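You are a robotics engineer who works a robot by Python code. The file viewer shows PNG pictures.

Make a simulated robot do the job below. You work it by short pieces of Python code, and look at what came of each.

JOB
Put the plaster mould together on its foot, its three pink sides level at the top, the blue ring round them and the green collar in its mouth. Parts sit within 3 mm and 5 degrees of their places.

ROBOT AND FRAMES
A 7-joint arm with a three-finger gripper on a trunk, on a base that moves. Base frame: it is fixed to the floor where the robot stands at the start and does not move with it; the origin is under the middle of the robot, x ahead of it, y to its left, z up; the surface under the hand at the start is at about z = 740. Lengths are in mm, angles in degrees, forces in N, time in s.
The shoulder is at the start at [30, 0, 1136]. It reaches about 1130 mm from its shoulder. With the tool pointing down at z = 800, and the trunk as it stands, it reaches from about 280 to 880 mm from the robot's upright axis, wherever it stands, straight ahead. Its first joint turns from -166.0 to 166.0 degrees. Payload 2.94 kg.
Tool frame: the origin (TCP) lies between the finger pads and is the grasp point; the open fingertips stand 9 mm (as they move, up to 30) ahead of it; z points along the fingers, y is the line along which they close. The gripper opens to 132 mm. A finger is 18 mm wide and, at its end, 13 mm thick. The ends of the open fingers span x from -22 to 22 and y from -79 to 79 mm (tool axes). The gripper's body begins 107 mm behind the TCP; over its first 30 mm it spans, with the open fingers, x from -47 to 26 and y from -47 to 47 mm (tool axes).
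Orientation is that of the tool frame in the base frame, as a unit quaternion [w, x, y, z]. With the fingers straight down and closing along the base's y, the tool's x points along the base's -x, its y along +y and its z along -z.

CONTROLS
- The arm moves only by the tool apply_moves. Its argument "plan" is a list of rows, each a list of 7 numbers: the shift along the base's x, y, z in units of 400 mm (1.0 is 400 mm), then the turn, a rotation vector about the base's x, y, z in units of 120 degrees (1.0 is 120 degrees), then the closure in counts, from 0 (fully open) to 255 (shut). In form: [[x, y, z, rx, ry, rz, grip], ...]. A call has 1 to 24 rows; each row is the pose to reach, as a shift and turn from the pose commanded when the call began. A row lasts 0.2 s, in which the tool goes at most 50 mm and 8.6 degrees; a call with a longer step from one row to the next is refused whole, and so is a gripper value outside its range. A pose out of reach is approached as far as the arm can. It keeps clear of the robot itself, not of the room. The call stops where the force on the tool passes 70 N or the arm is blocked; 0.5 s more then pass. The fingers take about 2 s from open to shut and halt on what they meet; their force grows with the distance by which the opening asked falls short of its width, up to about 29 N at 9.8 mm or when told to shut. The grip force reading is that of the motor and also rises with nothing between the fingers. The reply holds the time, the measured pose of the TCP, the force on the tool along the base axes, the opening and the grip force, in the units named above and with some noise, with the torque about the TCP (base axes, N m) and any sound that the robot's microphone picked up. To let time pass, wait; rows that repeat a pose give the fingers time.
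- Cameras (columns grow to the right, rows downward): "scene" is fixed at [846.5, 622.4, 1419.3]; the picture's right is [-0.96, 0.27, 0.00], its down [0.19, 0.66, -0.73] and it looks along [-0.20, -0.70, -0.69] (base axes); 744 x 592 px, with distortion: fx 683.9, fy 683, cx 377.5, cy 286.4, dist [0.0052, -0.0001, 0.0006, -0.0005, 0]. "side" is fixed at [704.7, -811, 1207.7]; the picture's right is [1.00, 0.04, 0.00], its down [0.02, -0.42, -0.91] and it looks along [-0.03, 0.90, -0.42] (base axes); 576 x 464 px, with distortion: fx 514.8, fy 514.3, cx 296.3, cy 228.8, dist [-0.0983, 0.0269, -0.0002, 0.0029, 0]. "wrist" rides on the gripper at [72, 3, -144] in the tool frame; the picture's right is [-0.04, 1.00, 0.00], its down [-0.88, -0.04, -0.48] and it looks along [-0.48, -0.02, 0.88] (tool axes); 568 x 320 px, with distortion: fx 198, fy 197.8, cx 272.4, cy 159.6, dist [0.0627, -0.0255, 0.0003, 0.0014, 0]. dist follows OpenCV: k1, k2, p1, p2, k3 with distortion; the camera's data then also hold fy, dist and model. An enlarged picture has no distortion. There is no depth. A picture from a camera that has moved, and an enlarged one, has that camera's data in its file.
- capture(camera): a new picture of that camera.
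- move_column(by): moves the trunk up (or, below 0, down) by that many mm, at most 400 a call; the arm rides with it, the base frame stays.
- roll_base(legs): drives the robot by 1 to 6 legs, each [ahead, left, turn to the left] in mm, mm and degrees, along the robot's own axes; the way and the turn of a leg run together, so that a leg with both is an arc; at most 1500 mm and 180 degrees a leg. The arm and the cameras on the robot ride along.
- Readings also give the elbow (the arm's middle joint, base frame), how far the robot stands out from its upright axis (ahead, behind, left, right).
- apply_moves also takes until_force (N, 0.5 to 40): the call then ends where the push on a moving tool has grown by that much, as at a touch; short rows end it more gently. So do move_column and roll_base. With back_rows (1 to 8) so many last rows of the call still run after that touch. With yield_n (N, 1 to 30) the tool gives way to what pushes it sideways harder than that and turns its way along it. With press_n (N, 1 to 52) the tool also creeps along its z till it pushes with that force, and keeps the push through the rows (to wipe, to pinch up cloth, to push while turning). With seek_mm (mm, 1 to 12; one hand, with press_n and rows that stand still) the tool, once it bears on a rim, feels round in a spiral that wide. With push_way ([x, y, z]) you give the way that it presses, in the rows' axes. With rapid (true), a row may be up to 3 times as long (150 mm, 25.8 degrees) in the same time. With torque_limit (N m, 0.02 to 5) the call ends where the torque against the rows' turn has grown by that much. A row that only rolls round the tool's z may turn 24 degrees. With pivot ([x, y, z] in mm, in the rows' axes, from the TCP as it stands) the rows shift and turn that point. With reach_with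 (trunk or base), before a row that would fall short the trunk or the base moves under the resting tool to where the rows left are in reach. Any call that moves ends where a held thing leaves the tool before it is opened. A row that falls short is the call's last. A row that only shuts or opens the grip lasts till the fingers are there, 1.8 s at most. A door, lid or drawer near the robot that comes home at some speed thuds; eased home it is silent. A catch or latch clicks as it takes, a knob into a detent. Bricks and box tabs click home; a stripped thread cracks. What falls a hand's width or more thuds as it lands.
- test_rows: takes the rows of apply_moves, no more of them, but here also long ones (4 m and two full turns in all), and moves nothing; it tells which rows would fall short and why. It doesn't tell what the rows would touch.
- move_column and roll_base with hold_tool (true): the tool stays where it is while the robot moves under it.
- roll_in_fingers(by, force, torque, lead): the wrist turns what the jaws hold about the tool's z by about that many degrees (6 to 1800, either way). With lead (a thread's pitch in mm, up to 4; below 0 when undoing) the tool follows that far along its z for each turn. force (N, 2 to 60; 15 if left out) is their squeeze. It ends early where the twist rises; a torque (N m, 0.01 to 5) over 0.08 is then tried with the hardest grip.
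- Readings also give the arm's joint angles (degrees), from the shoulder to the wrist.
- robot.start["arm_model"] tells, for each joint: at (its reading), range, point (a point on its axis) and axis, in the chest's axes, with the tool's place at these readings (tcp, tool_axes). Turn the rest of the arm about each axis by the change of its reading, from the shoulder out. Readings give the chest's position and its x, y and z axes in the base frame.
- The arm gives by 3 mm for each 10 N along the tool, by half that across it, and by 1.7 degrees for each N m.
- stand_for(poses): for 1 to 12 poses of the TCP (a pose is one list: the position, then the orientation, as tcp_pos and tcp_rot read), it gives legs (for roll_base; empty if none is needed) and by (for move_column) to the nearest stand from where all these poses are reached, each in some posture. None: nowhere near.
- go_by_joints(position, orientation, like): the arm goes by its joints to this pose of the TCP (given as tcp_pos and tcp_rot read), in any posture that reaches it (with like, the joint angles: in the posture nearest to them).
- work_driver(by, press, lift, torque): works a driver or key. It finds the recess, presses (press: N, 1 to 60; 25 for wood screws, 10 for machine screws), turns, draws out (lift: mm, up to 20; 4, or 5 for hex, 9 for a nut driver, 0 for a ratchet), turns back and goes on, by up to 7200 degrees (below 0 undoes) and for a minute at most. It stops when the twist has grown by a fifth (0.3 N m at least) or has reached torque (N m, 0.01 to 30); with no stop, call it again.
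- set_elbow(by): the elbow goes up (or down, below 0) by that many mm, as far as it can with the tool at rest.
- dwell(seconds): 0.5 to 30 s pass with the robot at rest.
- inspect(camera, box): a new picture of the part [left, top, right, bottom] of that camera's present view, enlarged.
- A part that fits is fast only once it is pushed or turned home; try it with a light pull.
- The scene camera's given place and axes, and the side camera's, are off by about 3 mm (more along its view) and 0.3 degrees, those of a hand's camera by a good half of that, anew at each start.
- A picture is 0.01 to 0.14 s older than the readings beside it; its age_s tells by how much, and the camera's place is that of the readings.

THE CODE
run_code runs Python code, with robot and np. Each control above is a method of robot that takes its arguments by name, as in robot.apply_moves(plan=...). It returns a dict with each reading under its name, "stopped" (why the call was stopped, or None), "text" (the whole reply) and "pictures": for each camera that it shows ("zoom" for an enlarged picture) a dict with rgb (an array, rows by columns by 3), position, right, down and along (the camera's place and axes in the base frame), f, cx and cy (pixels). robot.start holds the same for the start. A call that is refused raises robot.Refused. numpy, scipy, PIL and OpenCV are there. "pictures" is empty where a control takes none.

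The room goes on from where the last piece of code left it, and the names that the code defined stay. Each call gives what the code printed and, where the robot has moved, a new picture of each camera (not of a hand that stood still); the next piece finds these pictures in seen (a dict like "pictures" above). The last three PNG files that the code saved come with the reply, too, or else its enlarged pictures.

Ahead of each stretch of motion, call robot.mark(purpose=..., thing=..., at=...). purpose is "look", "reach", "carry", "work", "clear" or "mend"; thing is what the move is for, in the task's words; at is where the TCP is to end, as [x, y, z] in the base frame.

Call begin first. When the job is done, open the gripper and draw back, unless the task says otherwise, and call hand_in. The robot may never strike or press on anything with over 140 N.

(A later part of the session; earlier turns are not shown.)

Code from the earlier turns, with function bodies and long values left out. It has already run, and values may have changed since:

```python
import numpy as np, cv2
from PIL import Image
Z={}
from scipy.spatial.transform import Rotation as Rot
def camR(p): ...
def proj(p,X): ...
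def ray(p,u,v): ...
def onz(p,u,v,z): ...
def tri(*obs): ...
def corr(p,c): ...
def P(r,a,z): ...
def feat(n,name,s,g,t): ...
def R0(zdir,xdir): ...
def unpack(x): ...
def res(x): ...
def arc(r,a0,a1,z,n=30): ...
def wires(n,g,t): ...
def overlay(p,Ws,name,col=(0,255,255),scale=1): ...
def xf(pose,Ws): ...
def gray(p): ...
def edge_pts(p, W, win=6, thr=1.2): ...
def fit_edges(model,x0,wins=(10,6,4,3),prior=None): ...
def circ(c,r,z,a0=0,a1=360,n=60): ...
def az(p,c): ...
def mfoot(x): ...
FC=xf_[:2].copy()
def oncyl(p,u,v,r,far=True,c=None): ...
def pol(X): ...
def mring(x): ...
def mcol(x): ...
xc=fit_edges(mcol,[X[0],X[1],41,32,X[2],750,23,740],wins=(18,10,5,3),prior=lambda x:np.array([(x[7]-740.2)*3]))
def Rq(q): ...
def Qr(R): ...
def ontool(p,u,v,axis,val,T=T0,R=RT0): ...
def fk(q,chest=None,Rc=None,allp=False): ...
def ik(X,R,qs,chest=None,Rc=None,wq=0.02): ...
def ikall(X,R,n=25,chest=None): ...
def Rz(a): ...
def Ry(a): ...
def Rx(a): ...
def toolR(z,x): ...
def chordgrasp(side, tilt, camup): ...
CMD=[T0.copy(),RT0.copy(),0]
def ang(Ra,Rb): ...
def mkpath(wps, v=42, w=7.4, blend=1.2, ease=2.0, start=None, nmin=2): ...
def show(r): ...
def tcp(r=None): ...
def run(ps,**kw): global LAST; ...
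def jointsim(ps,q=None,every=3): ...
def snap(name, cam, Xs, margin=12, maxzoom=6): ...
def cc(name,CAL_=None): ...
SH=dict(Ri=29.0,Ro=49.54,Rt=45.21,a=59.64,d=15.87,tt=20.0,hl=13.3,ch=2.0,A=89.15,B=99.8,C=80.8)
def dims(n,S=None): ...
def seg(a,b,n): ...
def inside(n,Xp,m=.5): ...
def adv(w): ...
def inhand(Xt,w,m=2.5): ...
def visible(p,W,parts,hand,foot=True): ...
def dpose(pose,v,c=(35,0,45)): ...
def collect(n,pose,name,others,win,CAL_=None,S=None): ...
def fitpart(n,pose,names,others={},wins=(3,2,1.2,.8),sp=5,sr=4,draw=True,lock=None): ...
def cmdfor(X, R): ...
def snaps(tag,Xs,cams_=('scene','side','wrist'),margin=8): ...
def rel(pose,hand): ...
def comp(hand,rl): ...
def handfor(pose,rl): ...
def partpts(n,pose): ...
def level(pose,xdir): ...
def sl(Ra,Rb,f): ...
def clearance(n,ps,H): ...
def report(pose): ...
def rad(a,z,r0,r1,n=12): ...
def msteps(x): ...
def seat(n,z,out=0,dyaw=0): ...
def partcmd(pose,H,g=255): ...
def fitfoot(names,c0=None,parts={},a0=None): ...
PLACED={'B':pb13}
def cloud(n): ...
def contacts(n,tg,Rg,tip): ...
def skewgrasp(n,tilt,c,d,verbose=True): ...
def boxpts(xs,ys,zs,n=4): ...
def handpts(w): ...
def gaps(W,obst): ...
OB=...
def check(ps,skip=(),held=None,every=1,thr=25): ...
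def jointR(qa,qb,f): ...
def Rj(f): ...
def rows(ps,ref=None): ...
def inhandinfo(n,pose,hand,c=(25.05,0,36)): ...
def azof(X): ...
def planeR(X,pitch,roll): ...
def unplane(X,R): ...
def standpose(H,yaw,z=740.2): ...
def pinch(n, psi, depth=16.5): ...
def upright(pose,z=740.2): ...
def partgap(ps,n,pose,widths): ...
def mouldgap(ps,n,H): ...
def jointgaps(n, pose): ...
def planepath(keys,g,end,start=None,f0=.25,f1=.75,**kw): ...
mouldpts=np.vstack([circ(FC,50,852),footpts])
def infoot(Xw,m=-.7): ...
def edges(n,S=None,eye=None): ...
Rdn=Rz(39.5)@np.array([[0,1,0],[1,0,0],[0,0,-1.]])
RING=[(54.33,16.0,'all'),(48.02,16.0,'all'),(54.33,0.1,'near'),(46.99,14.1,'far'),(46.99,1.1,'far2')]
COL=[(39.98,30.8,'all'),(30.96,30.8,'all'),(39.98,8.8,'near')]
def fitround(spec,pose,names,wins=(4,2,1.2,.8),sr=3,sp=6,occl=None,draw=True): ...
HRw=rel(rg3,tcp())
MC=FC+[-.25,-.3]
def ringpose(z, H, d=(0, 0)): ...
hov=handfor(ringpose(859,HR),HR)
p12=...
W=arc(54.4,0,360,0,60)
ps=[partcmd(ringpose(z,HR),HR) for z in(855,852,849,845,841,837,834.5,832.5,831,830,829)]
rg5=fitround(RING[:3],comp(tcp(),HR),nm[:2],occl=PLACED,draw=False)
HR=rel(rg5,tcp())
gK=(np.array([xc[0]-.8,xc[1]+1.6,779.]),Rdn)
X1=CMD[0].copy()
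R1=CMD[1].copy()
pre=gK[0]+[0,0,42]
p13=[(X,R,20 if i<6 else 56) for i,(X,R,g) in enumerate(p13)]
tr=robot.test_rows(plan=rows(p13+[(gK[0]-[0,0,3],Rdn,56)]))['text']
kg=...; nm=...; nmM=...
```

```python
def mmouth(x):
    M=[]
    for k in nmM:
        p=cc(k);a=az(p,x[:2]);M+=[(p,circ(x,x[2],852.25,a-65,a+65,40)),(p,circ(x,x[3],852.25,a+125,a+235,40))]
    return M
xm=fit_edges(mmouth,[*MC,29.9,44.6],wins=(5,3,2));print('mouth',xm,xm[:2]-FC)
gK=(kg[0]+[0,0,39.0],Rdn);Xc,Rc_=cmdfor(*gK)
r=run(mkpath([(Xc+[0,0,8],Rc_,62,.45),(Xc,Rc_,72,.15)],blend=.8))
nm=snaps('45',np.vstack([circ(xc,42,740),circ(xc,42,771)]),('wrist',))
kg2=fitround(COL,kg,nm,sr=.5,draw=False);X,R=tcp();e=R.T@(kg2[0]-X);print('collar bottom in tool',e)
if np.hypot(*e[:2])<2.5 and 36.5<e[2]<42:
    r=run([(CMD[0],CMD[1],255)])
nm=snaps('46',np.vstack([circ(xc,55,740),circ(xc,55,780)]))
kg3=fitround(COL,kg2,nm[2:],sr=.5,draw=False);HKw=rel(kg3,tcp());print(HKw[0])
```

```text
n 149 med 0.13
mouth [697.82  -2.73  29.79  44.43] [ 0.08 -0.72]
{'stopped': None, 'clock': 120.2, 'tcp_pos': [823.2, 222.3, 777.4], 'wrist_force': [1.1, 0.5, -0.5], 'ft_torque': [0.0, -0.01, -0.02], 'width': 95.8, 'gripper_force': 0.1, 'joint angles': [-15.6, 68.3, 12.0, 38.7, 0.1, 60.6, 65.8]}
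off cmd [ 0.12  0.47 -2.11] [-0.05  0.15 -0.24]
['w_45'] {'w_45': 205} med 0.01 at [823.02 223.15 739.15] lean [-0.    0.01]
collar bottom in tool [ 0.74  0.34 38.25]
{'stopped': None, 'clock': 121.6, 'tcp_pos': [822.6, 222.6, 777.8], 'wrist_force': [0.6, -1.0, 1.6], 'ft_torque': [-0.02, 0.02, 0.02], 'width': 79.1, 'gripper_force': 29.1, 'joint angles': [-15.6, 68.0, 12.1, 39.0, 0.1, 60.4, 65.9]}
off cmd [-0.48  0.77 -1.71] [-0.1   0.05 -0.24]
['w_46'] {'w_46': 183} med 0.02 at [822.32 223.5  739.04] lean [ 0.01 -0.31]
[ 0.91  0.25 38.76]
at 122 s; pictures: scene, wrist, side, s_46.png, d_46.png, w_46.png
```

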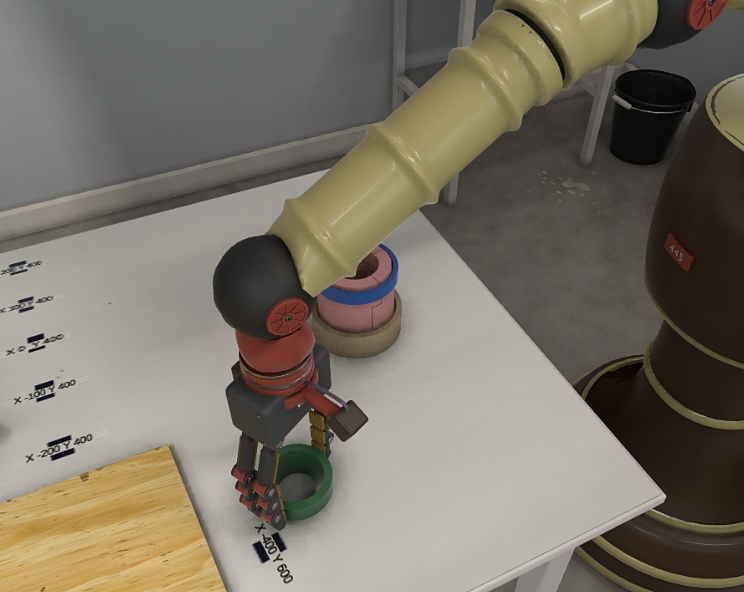

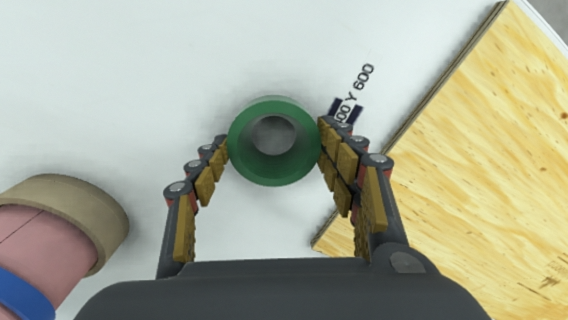

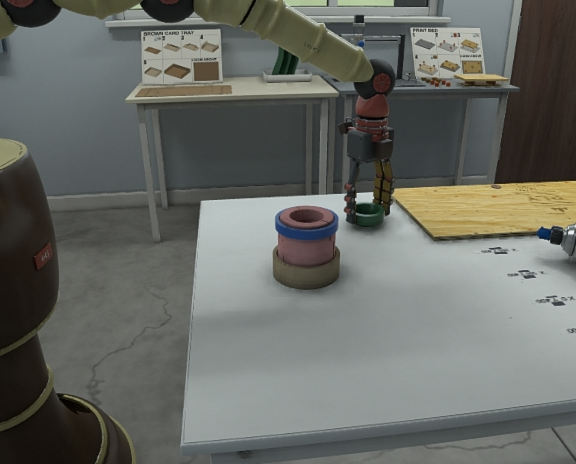

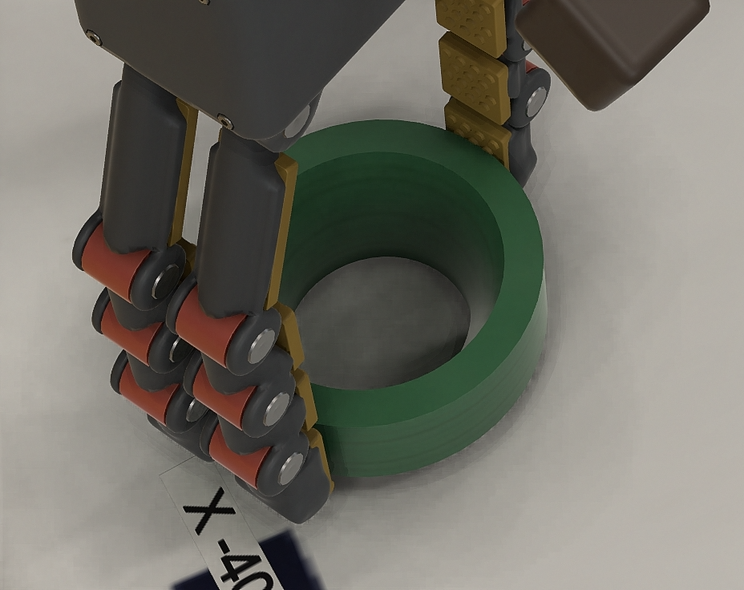

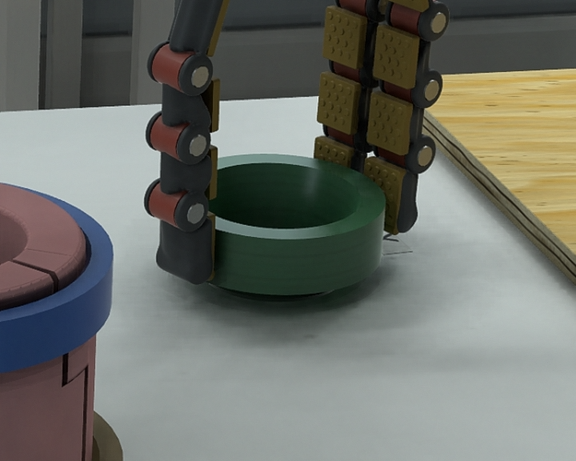

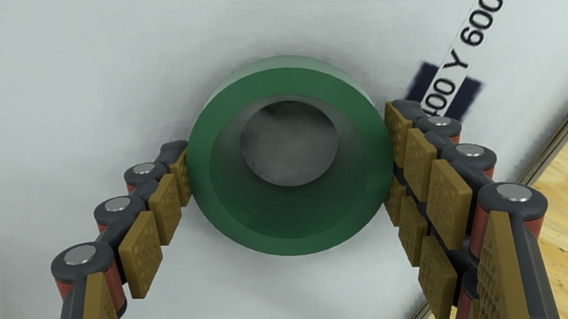

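```python
MC=xm[:2].copy();HK=(HKw[0],tcp()[1].T)
hov=handfor(ringpose(859,HK),HK);hov=(hov[0]+[-.6,1.6,0],hov[1]);X1=CMD[0].copy();R1=CMD[1].copy()
p14=mkpath([(X1+[-1,-1,14],R1,255,.2),(X1+[-18,-32,95],R1,255,.85),(np.array([755,100,hov[0][2]+22]),hov[1],255,.9),(hov[0]+[5,9,16],hov[1],255,.8),(hov[0],hov[1],255,.25)],v=40,blend=1.1)
print(len(p14));W=arc(40,0,360,0,60)
print([round(gaps(comp((X,R),HK)[0]+W,OB)['mould']) for X,R,g in p14]);check([(a,b,100) for a,b,c in p14],skip=('A','C','ring','collar'))
tr=robot.test_rows(plan=rows(p14))['text'];print(tr)
if 'every row' in tr:
    robot.mark(purpose='carry',thing='green collar',at=[float(a) for a in handfor(ringpose(843.5,HK),HK)[0]])
    r=run(p14)
    nm=snaps('47',np.vstack([circ(FC,56,835),circ(FC,56,895)]))
    kg4=fitround(COL,comp(tcp(),HK),nm[:2],occl=PLACED);HK=rel(kg4,tcp());print('collar - mouth',kg4[0][:2]-MC)
```

```text
15
[162, 161, 156, 146, 130, 107, 76, 47, 28, 26, 24, 21, 14, 9, 7]
0 [823. 222. 781.] ['fing-table:14']
1 [822. 221. 787.] ['fing-table:20']
13 [698.  -1. 900.] ['fing-mould:20']
14 [698.  -2. 898.] ['fing-mould:18']
every row is in reach
{'stopped': None, 'clock': 125.5, 'tcp_pos': [696.3, -2.0, 896.5], 'wrist_force': [-1.0, 0.1, -2.1], 'ft_torque': [-0.01, 0.03, -0.01], 'width': 79.1, 'gripper_force': 28.5, 'joint angles': [0.2, 30.7, 26.5, 74.9, -0.1, 47.5, 50.7]}
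off cmd [-1.2   0.03 -1.26] [-0.1   0.05 -0.51]
['s_47', 'd_47'] {'s_47': 97, 'd_47': 142} med 0.24 at [696.76  -2.35 858.92] lean [-0.29  0.08]
collar - mouth [-1.06  0.38]
at 126 s; pictures: scene, wrist, side, w_47.png, f_s.png, f_d.png
```

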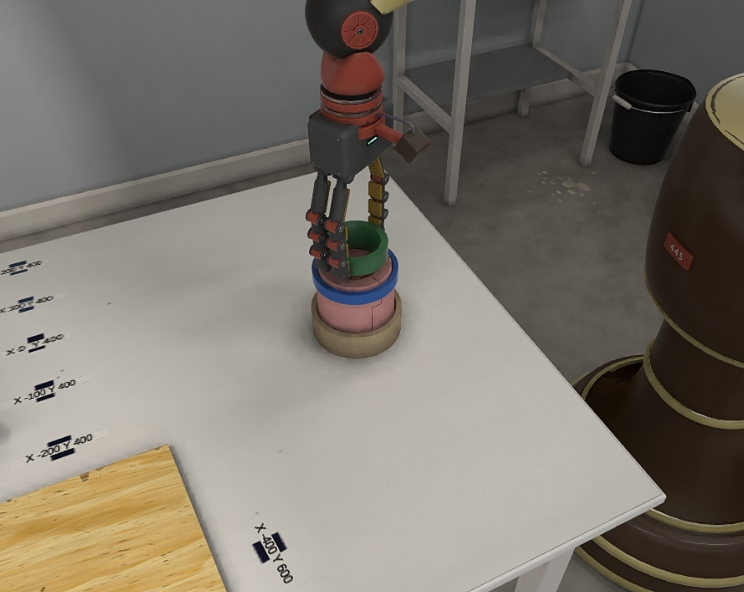

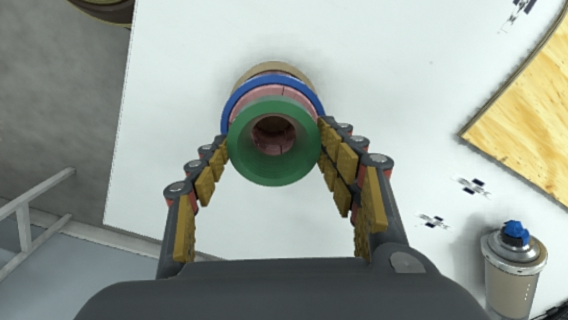

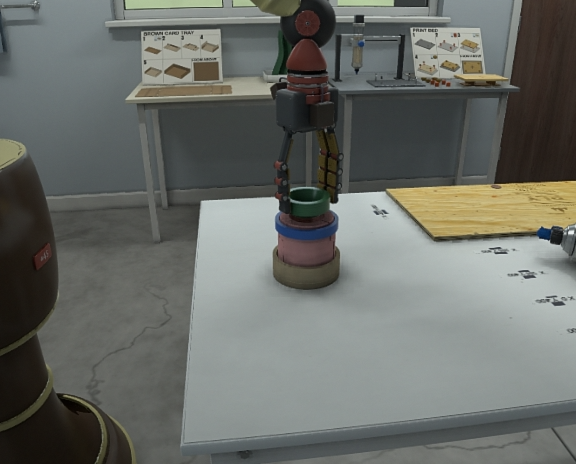

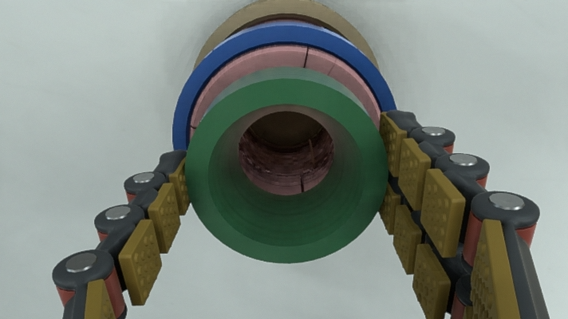

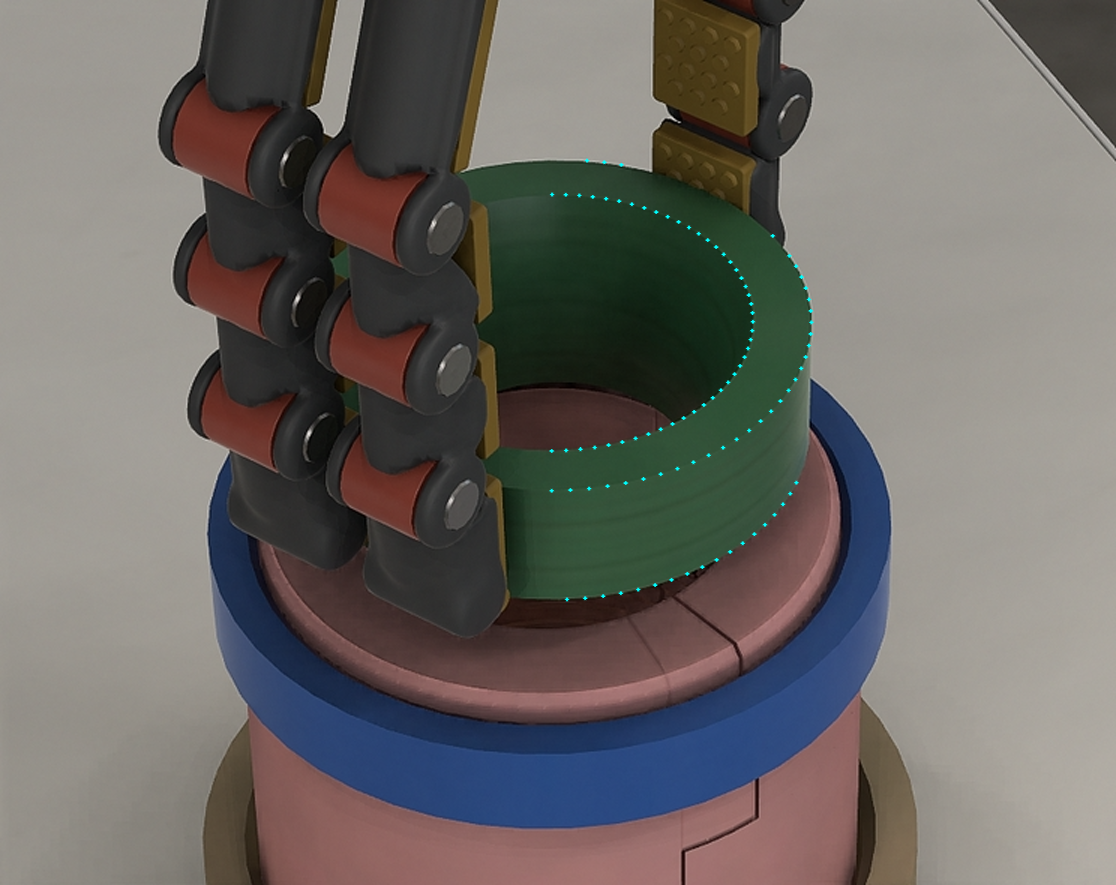

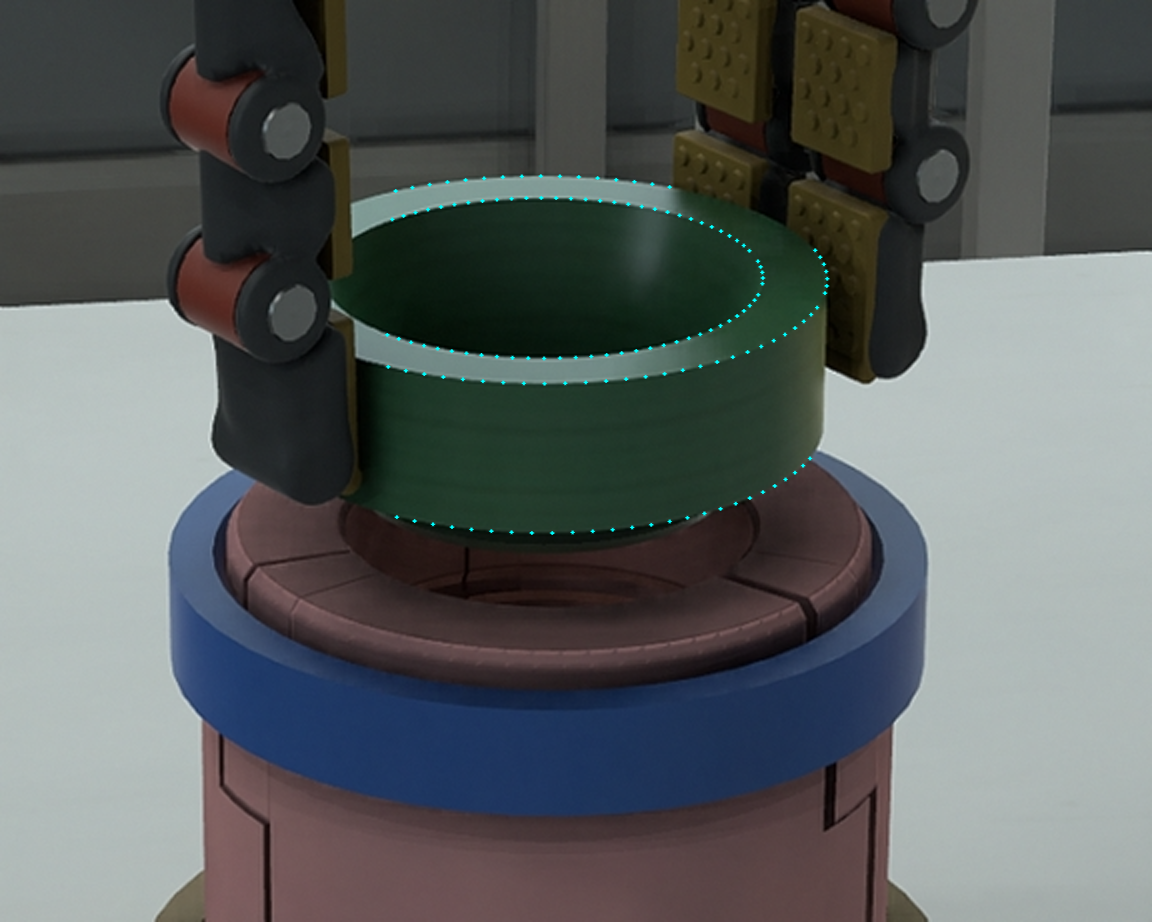

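```python
ps=[partcmd(ringpose(z,HK,(-.1,.2)),HK) for z in(856.5,854,851.5,849,846.5,844.5,843,842,841,840)]
r=run(ps,until_force=6)
nm=snaps('48',np.vstack([circ(FC,56,825),circ(FC,56,880)]))
kg5=fitround(COL,comp(tcp(),HK),nm[:2],occl=PLACED,draw=False);HK=rel(kg5,tcp());print('collar - mouth',kg5[0][:2]-MC,'flange z',kg5[0][2]+8.8)
```

```text
clock: 128.2
tcp_pos: [698.8, -2.0, 881.7]
tcp_rot: [-0.002, 0.429, 0.903, -0.002]
wrist_force: [0.4, -0.5, -0.4]
ft_torque: [0.03, -0.04, -0.02]
width: 79.1
gripper_force: 28.1
joint angles: [0.2, 32.4, 26.7, 73.8, 0.0, 47.0, 50.6]
elbow: [362.8, -1.9, 1406.6]
joints allow a turn about the tool's z of: [120.0, -220.0]
trunk travel left (down, up): [-201.0, 339.0]
robot x, y, heading: [1.0, -0.9, -0.0]
stands out: [758.0, 270.0, 276.0, 270.0]
chest position: [7.8, 0.4, 1137.0]
chest axes: [[1.0, 0.0, -0.0059], [0.0, 1.0, -0.0009], [0.0059, 0.0009, 1.0]]
stopped in row 10: the force on the tool changed by as much as was asked; the commanded pose now lies on the row's line, as far along as the tool got
['s_48', 'd_48'] {'s_48': 98, 'd_48': 139} med 0.24 at [698.96  -2.15 843.54] lean [0.12 0.1 ]
collar - mouth [1.14 0.58] flange z 852.3405235670681
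at 128 s; pictures: scene, wrist, side, s_48.png, d_48.png, w_48.png
```

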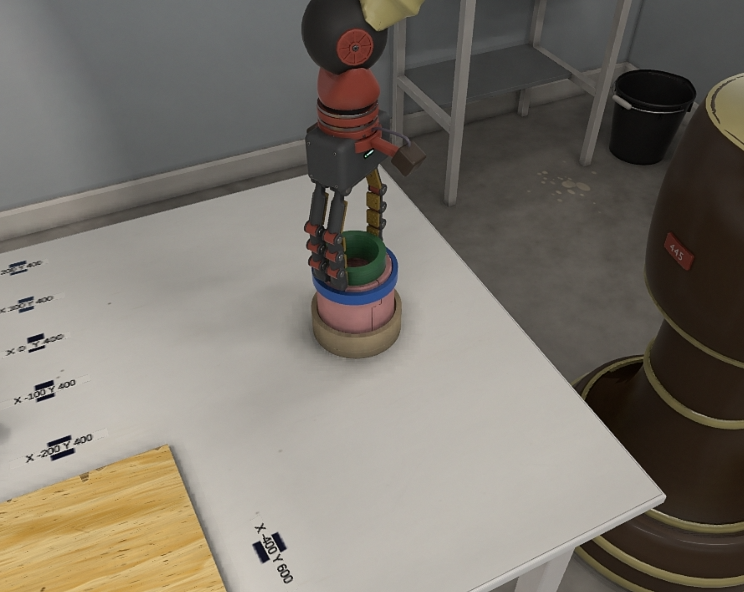

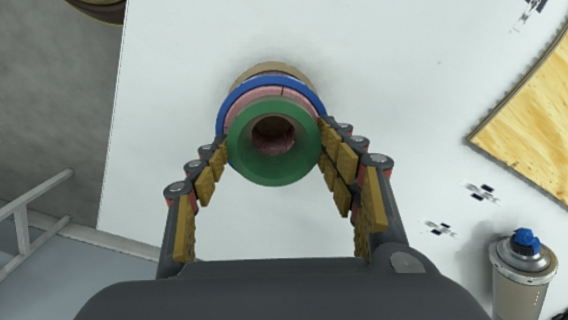

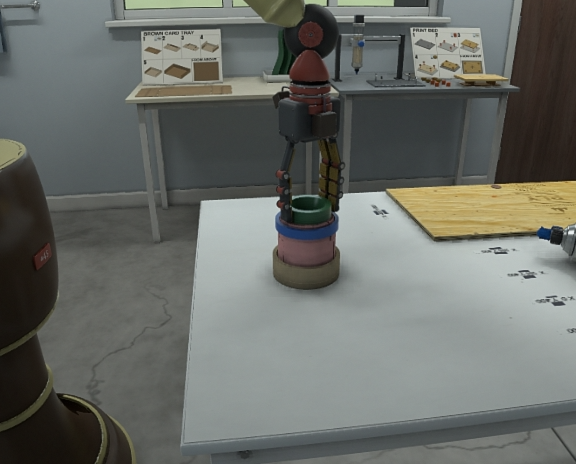

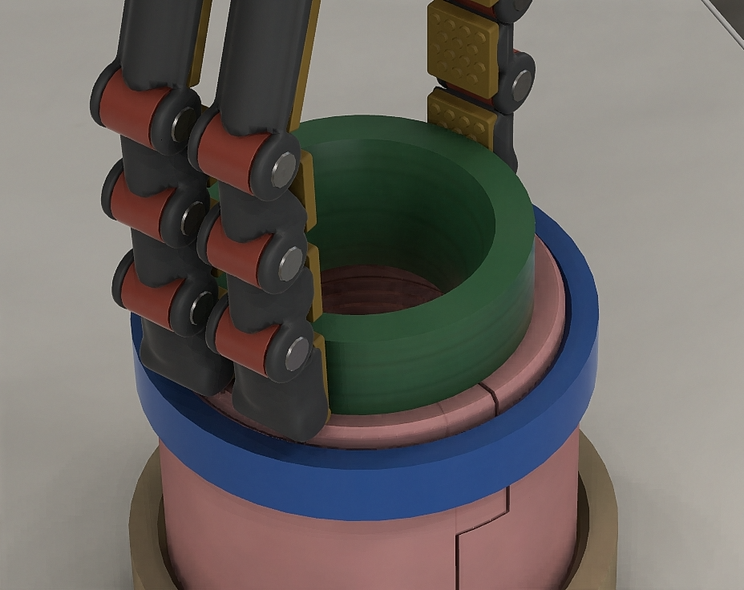

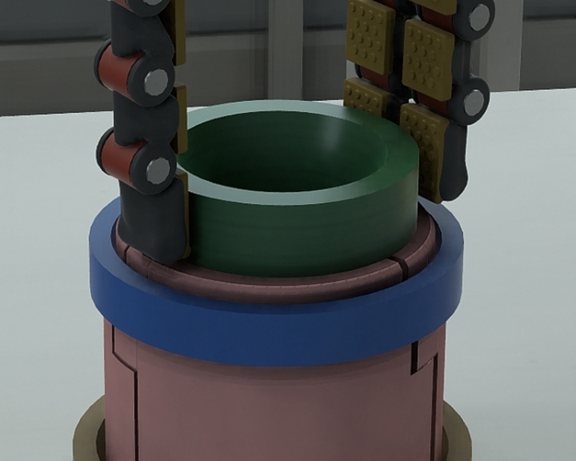

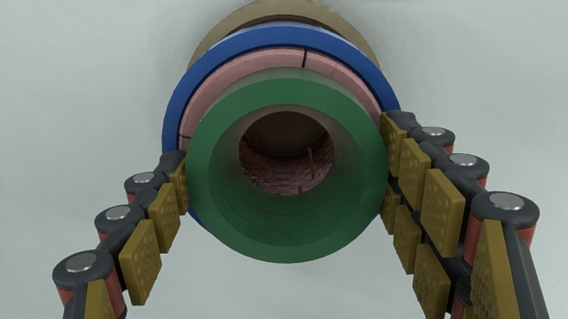

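```python
X1=CMD[0].copy();R1=CMD[1].copy();end=X1+[-70,-25,130]
robot.mark(purpose='clear',thing='green collar',at=[float(a) for a in end])
r=run([(X1,R1,60)])
r=run(mkpath([(X1+[0,0,55],R1,20,.6),(end,R1,0,.8)]))
allpts=np.vstack([circ(FC,60,740),circ(FC,55,850),circ(FC,40,875)])
nm=snaps('49',allpts,margin=4)
FC2=fitfoot(nm[:2],parts=PLACED);print('foot',FC2,'moved',FC2-FC)
kg6=fitround(COL,kg5,nm[:2],occl=PLACED,draw=False);print('collar off axis',kg6[0][:2]-FC2,'flange z',kg6[0][2]+8.8)
rg6=fitround([RING[0],RING[2]],rg5,nm[:2],occl=PLACED,wins=(2,1.2,.8),draw=False);print('ring off axis',rg6[0][:2]-FC2,'z',rg6[0][2])
_vis=visible
def visible(p,W,parts,hand,foot=True):
    ok=_vis(p,W,parts,hand,foot);eye=np.array(p['position']);d=eye-W;d/=np.linalg.norm(d,axis=1)[:,None];Y=W[:,None]+d[:,None]*np.arange(0,150,.7)[None,:,None]
    r1=np.hypot(*(Y[...,:2]-rg6[0][:2]).transpose(2,0,1));r2=np.hypot(*(Y[...,:2]-kg6[0][:2]).transpose(2,0,1));z=Y[...,2]
    return ok&~(((r1>46.3)&(r1<55)&(z>831.5)&(z<849))|((r2<40.7)&(z>851.5)&(z<875))).any(1)
for k in 'CAB':
    po=fitpart(k,PLACED[k],nm[:2],others={j:PLACED[j] for j in 'ABC' if j!=k},draw=False,wins=(2,1.2,.8),sr=np.array([.2,.2,3]),sp=2);report(po);print('   top z',(po[0][2]+SH[k]).round(1))
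```

```text
{'stopped': None, 'clock': 129.1, 'tcp_pos': [699.0, -1.0, 879.9], 'wrist_force': [0.4, 0.4, 0.0], 'ft_torque': [0.0, 0.0, 0.06], 'width': 101.3, 'gripper_force': 0.1, 'joint angles': [0.2, 32.5, 26.7, 73.8, -0.1, 47.0, 50.7]}
off cmd [ 0.2  1.  -1.8] [ 0.05  0.1  -0.  ]
{'stopped': None, 'clock': 131.2, 'tcp_pos': [629.9, -26.6, 1010.5], 'wrist_force': [-0.1, 0.2, -1.1], 'ft_torque': [-0.03, 0.01, -0.01], 'width': 131.8, 'gripper_force': 0.1, 'joint angles': [2.5, 15.5, 25.6, 85.3, -0.1, 53.5, 48.2]}
off cmd [ 1.1  0.4 -1.2] [-0.05 -0.1   0.15]
n 294 med 0.24
foot [697.62  -2.16] moved [-0.11 -0.15]
['s_49', 'd_49'] {'s_49': 208, 'd_49': 209} med 0.25 at [698.92  -1.97 843.5 ] lean [-0.07 -0.01]
collar off axis [1.29 0.19] flange z 852.3008923437517
['s_49', 'd_49'] {'s_49': 108, 'd_49': 96} med 0.21 at [698.16  -2.8  832.26] lean [-0.03 -0.04]
ring off axis [ 0.54 -0.64] z 832.2606939662313
C ['s_49', 'd_49'] n {'s_49': 30, 'd_49': 33} med 0.36 shift [ 0.05  0.03 -0.69 -0.03  0.04  0.99] sd [0.14 0.33 0.32 0.2  0.15 0.23]
axis at bottom rel foot [ 1.17 -0.22] z 771.25 yaw 40.57 lean x,y [-0.21  0.03]
   top z 851.5
A ['s_49', 'd_49'] n {'d_49': 35} med 0.22 shift [ 0.4  -4.23  1.36 -0.02  0.01  0.14] sd [0.17 1.67 0.93 0.2  0.16 0.62]
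axis at bottom rel foot [ 0.1  -5.64] z 764.04 yaw 279.29 lean x,y [-0.08  0.07]
   top z 853.6
B ['s_49', 'd_49'] n {'s_49': 22, 'd_49': 25} med 0.33 shift [ 0.77 -0.23 -0.67 -0.09 -0.52 -1.4 ] sd [0.17 0.42 0.15 0.23 0.27 0.41]
axis at bottom rel foot [-0.12 -0.67] z 752.02 yaw 158.29 lean x,y [-0.57  0.08]
   top z 851.8
at 131 s; pictures: scene, wrist, side, s_49.png, d_49.png, w_49.png
```

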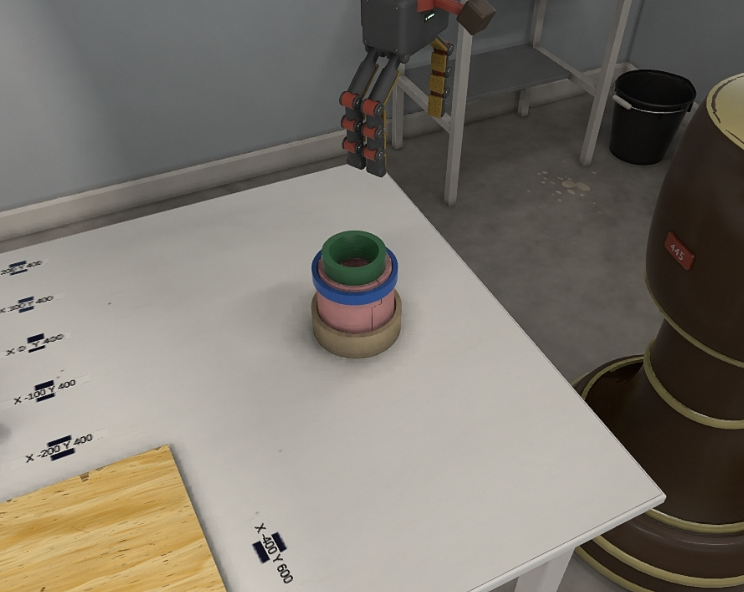

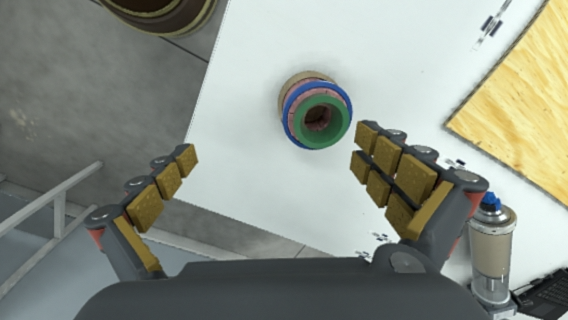

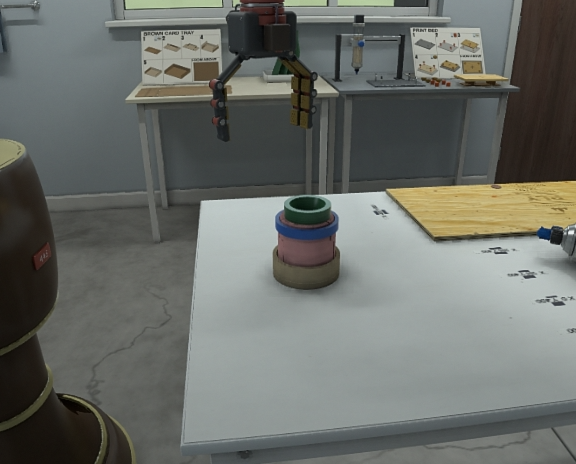

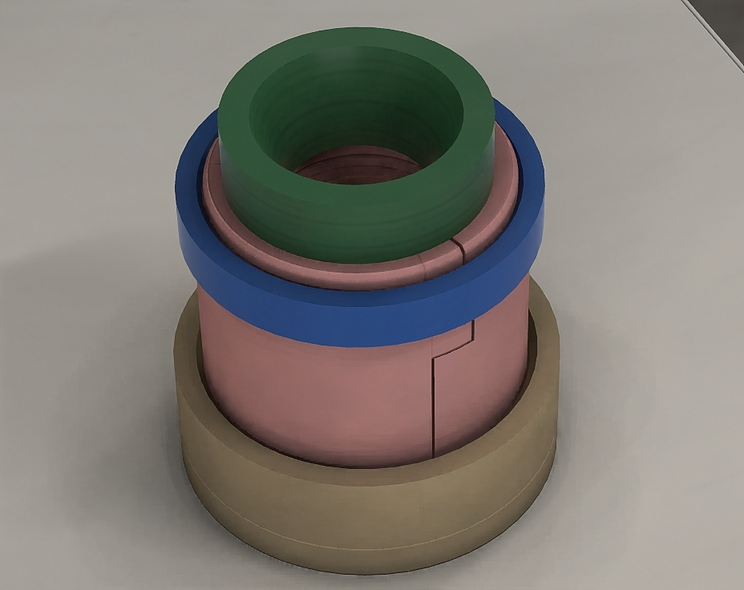

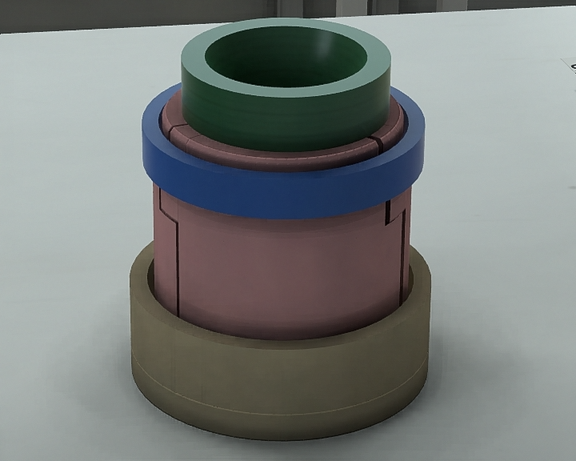

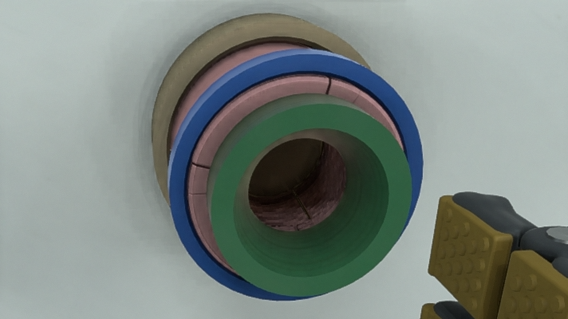

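```python
nm=snaps('50',mouldpts,('side',),margin=4)
a=Z['d_37']['rgb'].astype(float).mean(2);b=Z['d_50']['rgb'].astype(float).mean(2)
Image.fromarray(cv2.resize(np.clip(np.dstack([a,b,b])*1.6,0,255).astype(np.uint8),None,fx=2,fy=2,interpolation=cv2.INTER_CUBIC)).save('o1.png')
for nme,(y0,y1,x0,x1) in dict(left=(215,275,150,180),right=(225,280,398,416),bottom=(300,335,220,330)).items():
    wdw=cv2.createHanningWindow((x1-x0,y1-y0),cv2.CV_64F);print(nme,np.array(cv2.phaseCorrelate(a[y0:y1,x0:x1].copy(),b[y0:y1,x0:x1].copy(),wdw)[0])/(Z['d_50']['f']/880),'mm')
```

```text
left [ 0.07 -0.07] mm
right [0.33 0.05] mm
bottom [-0.01 -0.02] mm
at 131 s; pictures: d_50.png, o1.png
```

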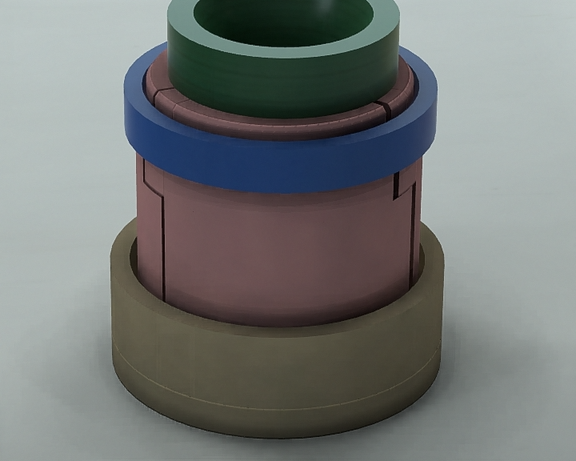

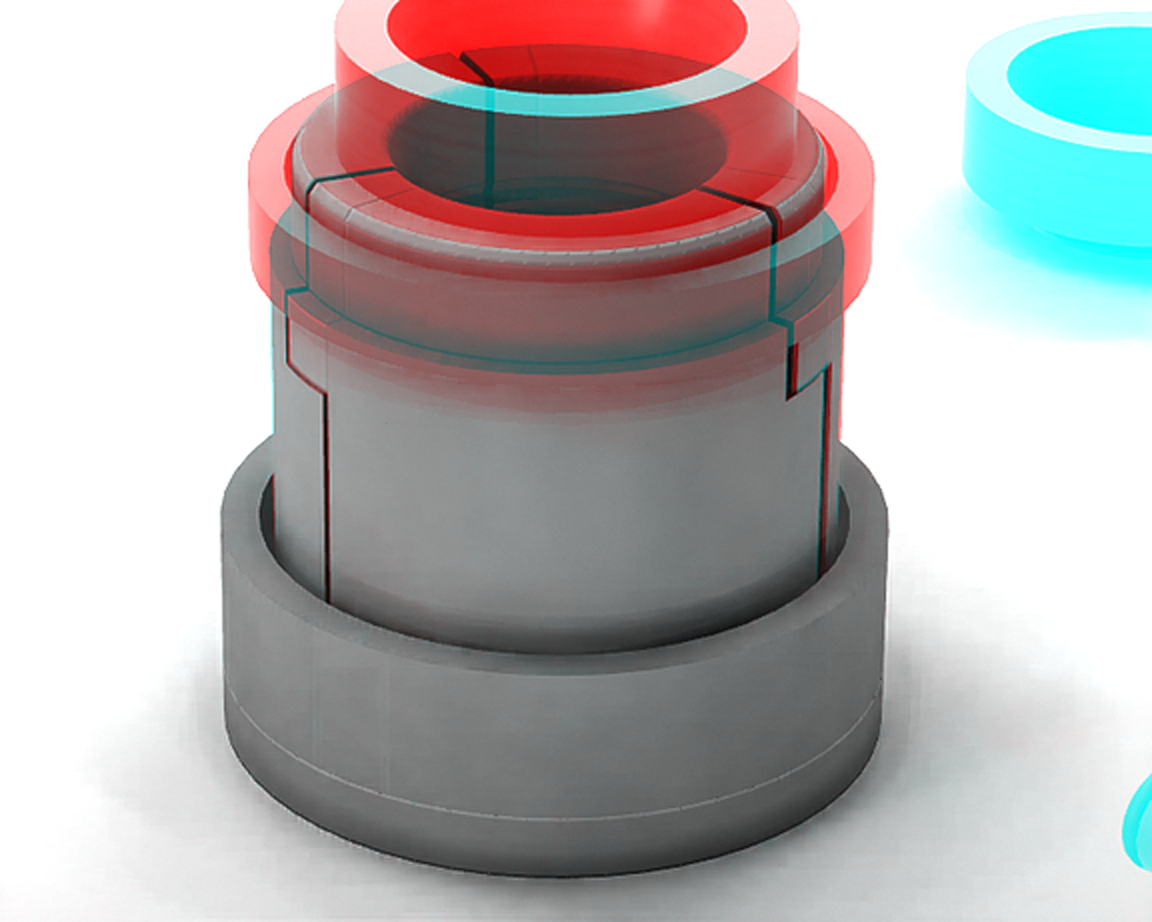

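Request:
hand_in()

```text
Handed in.
```

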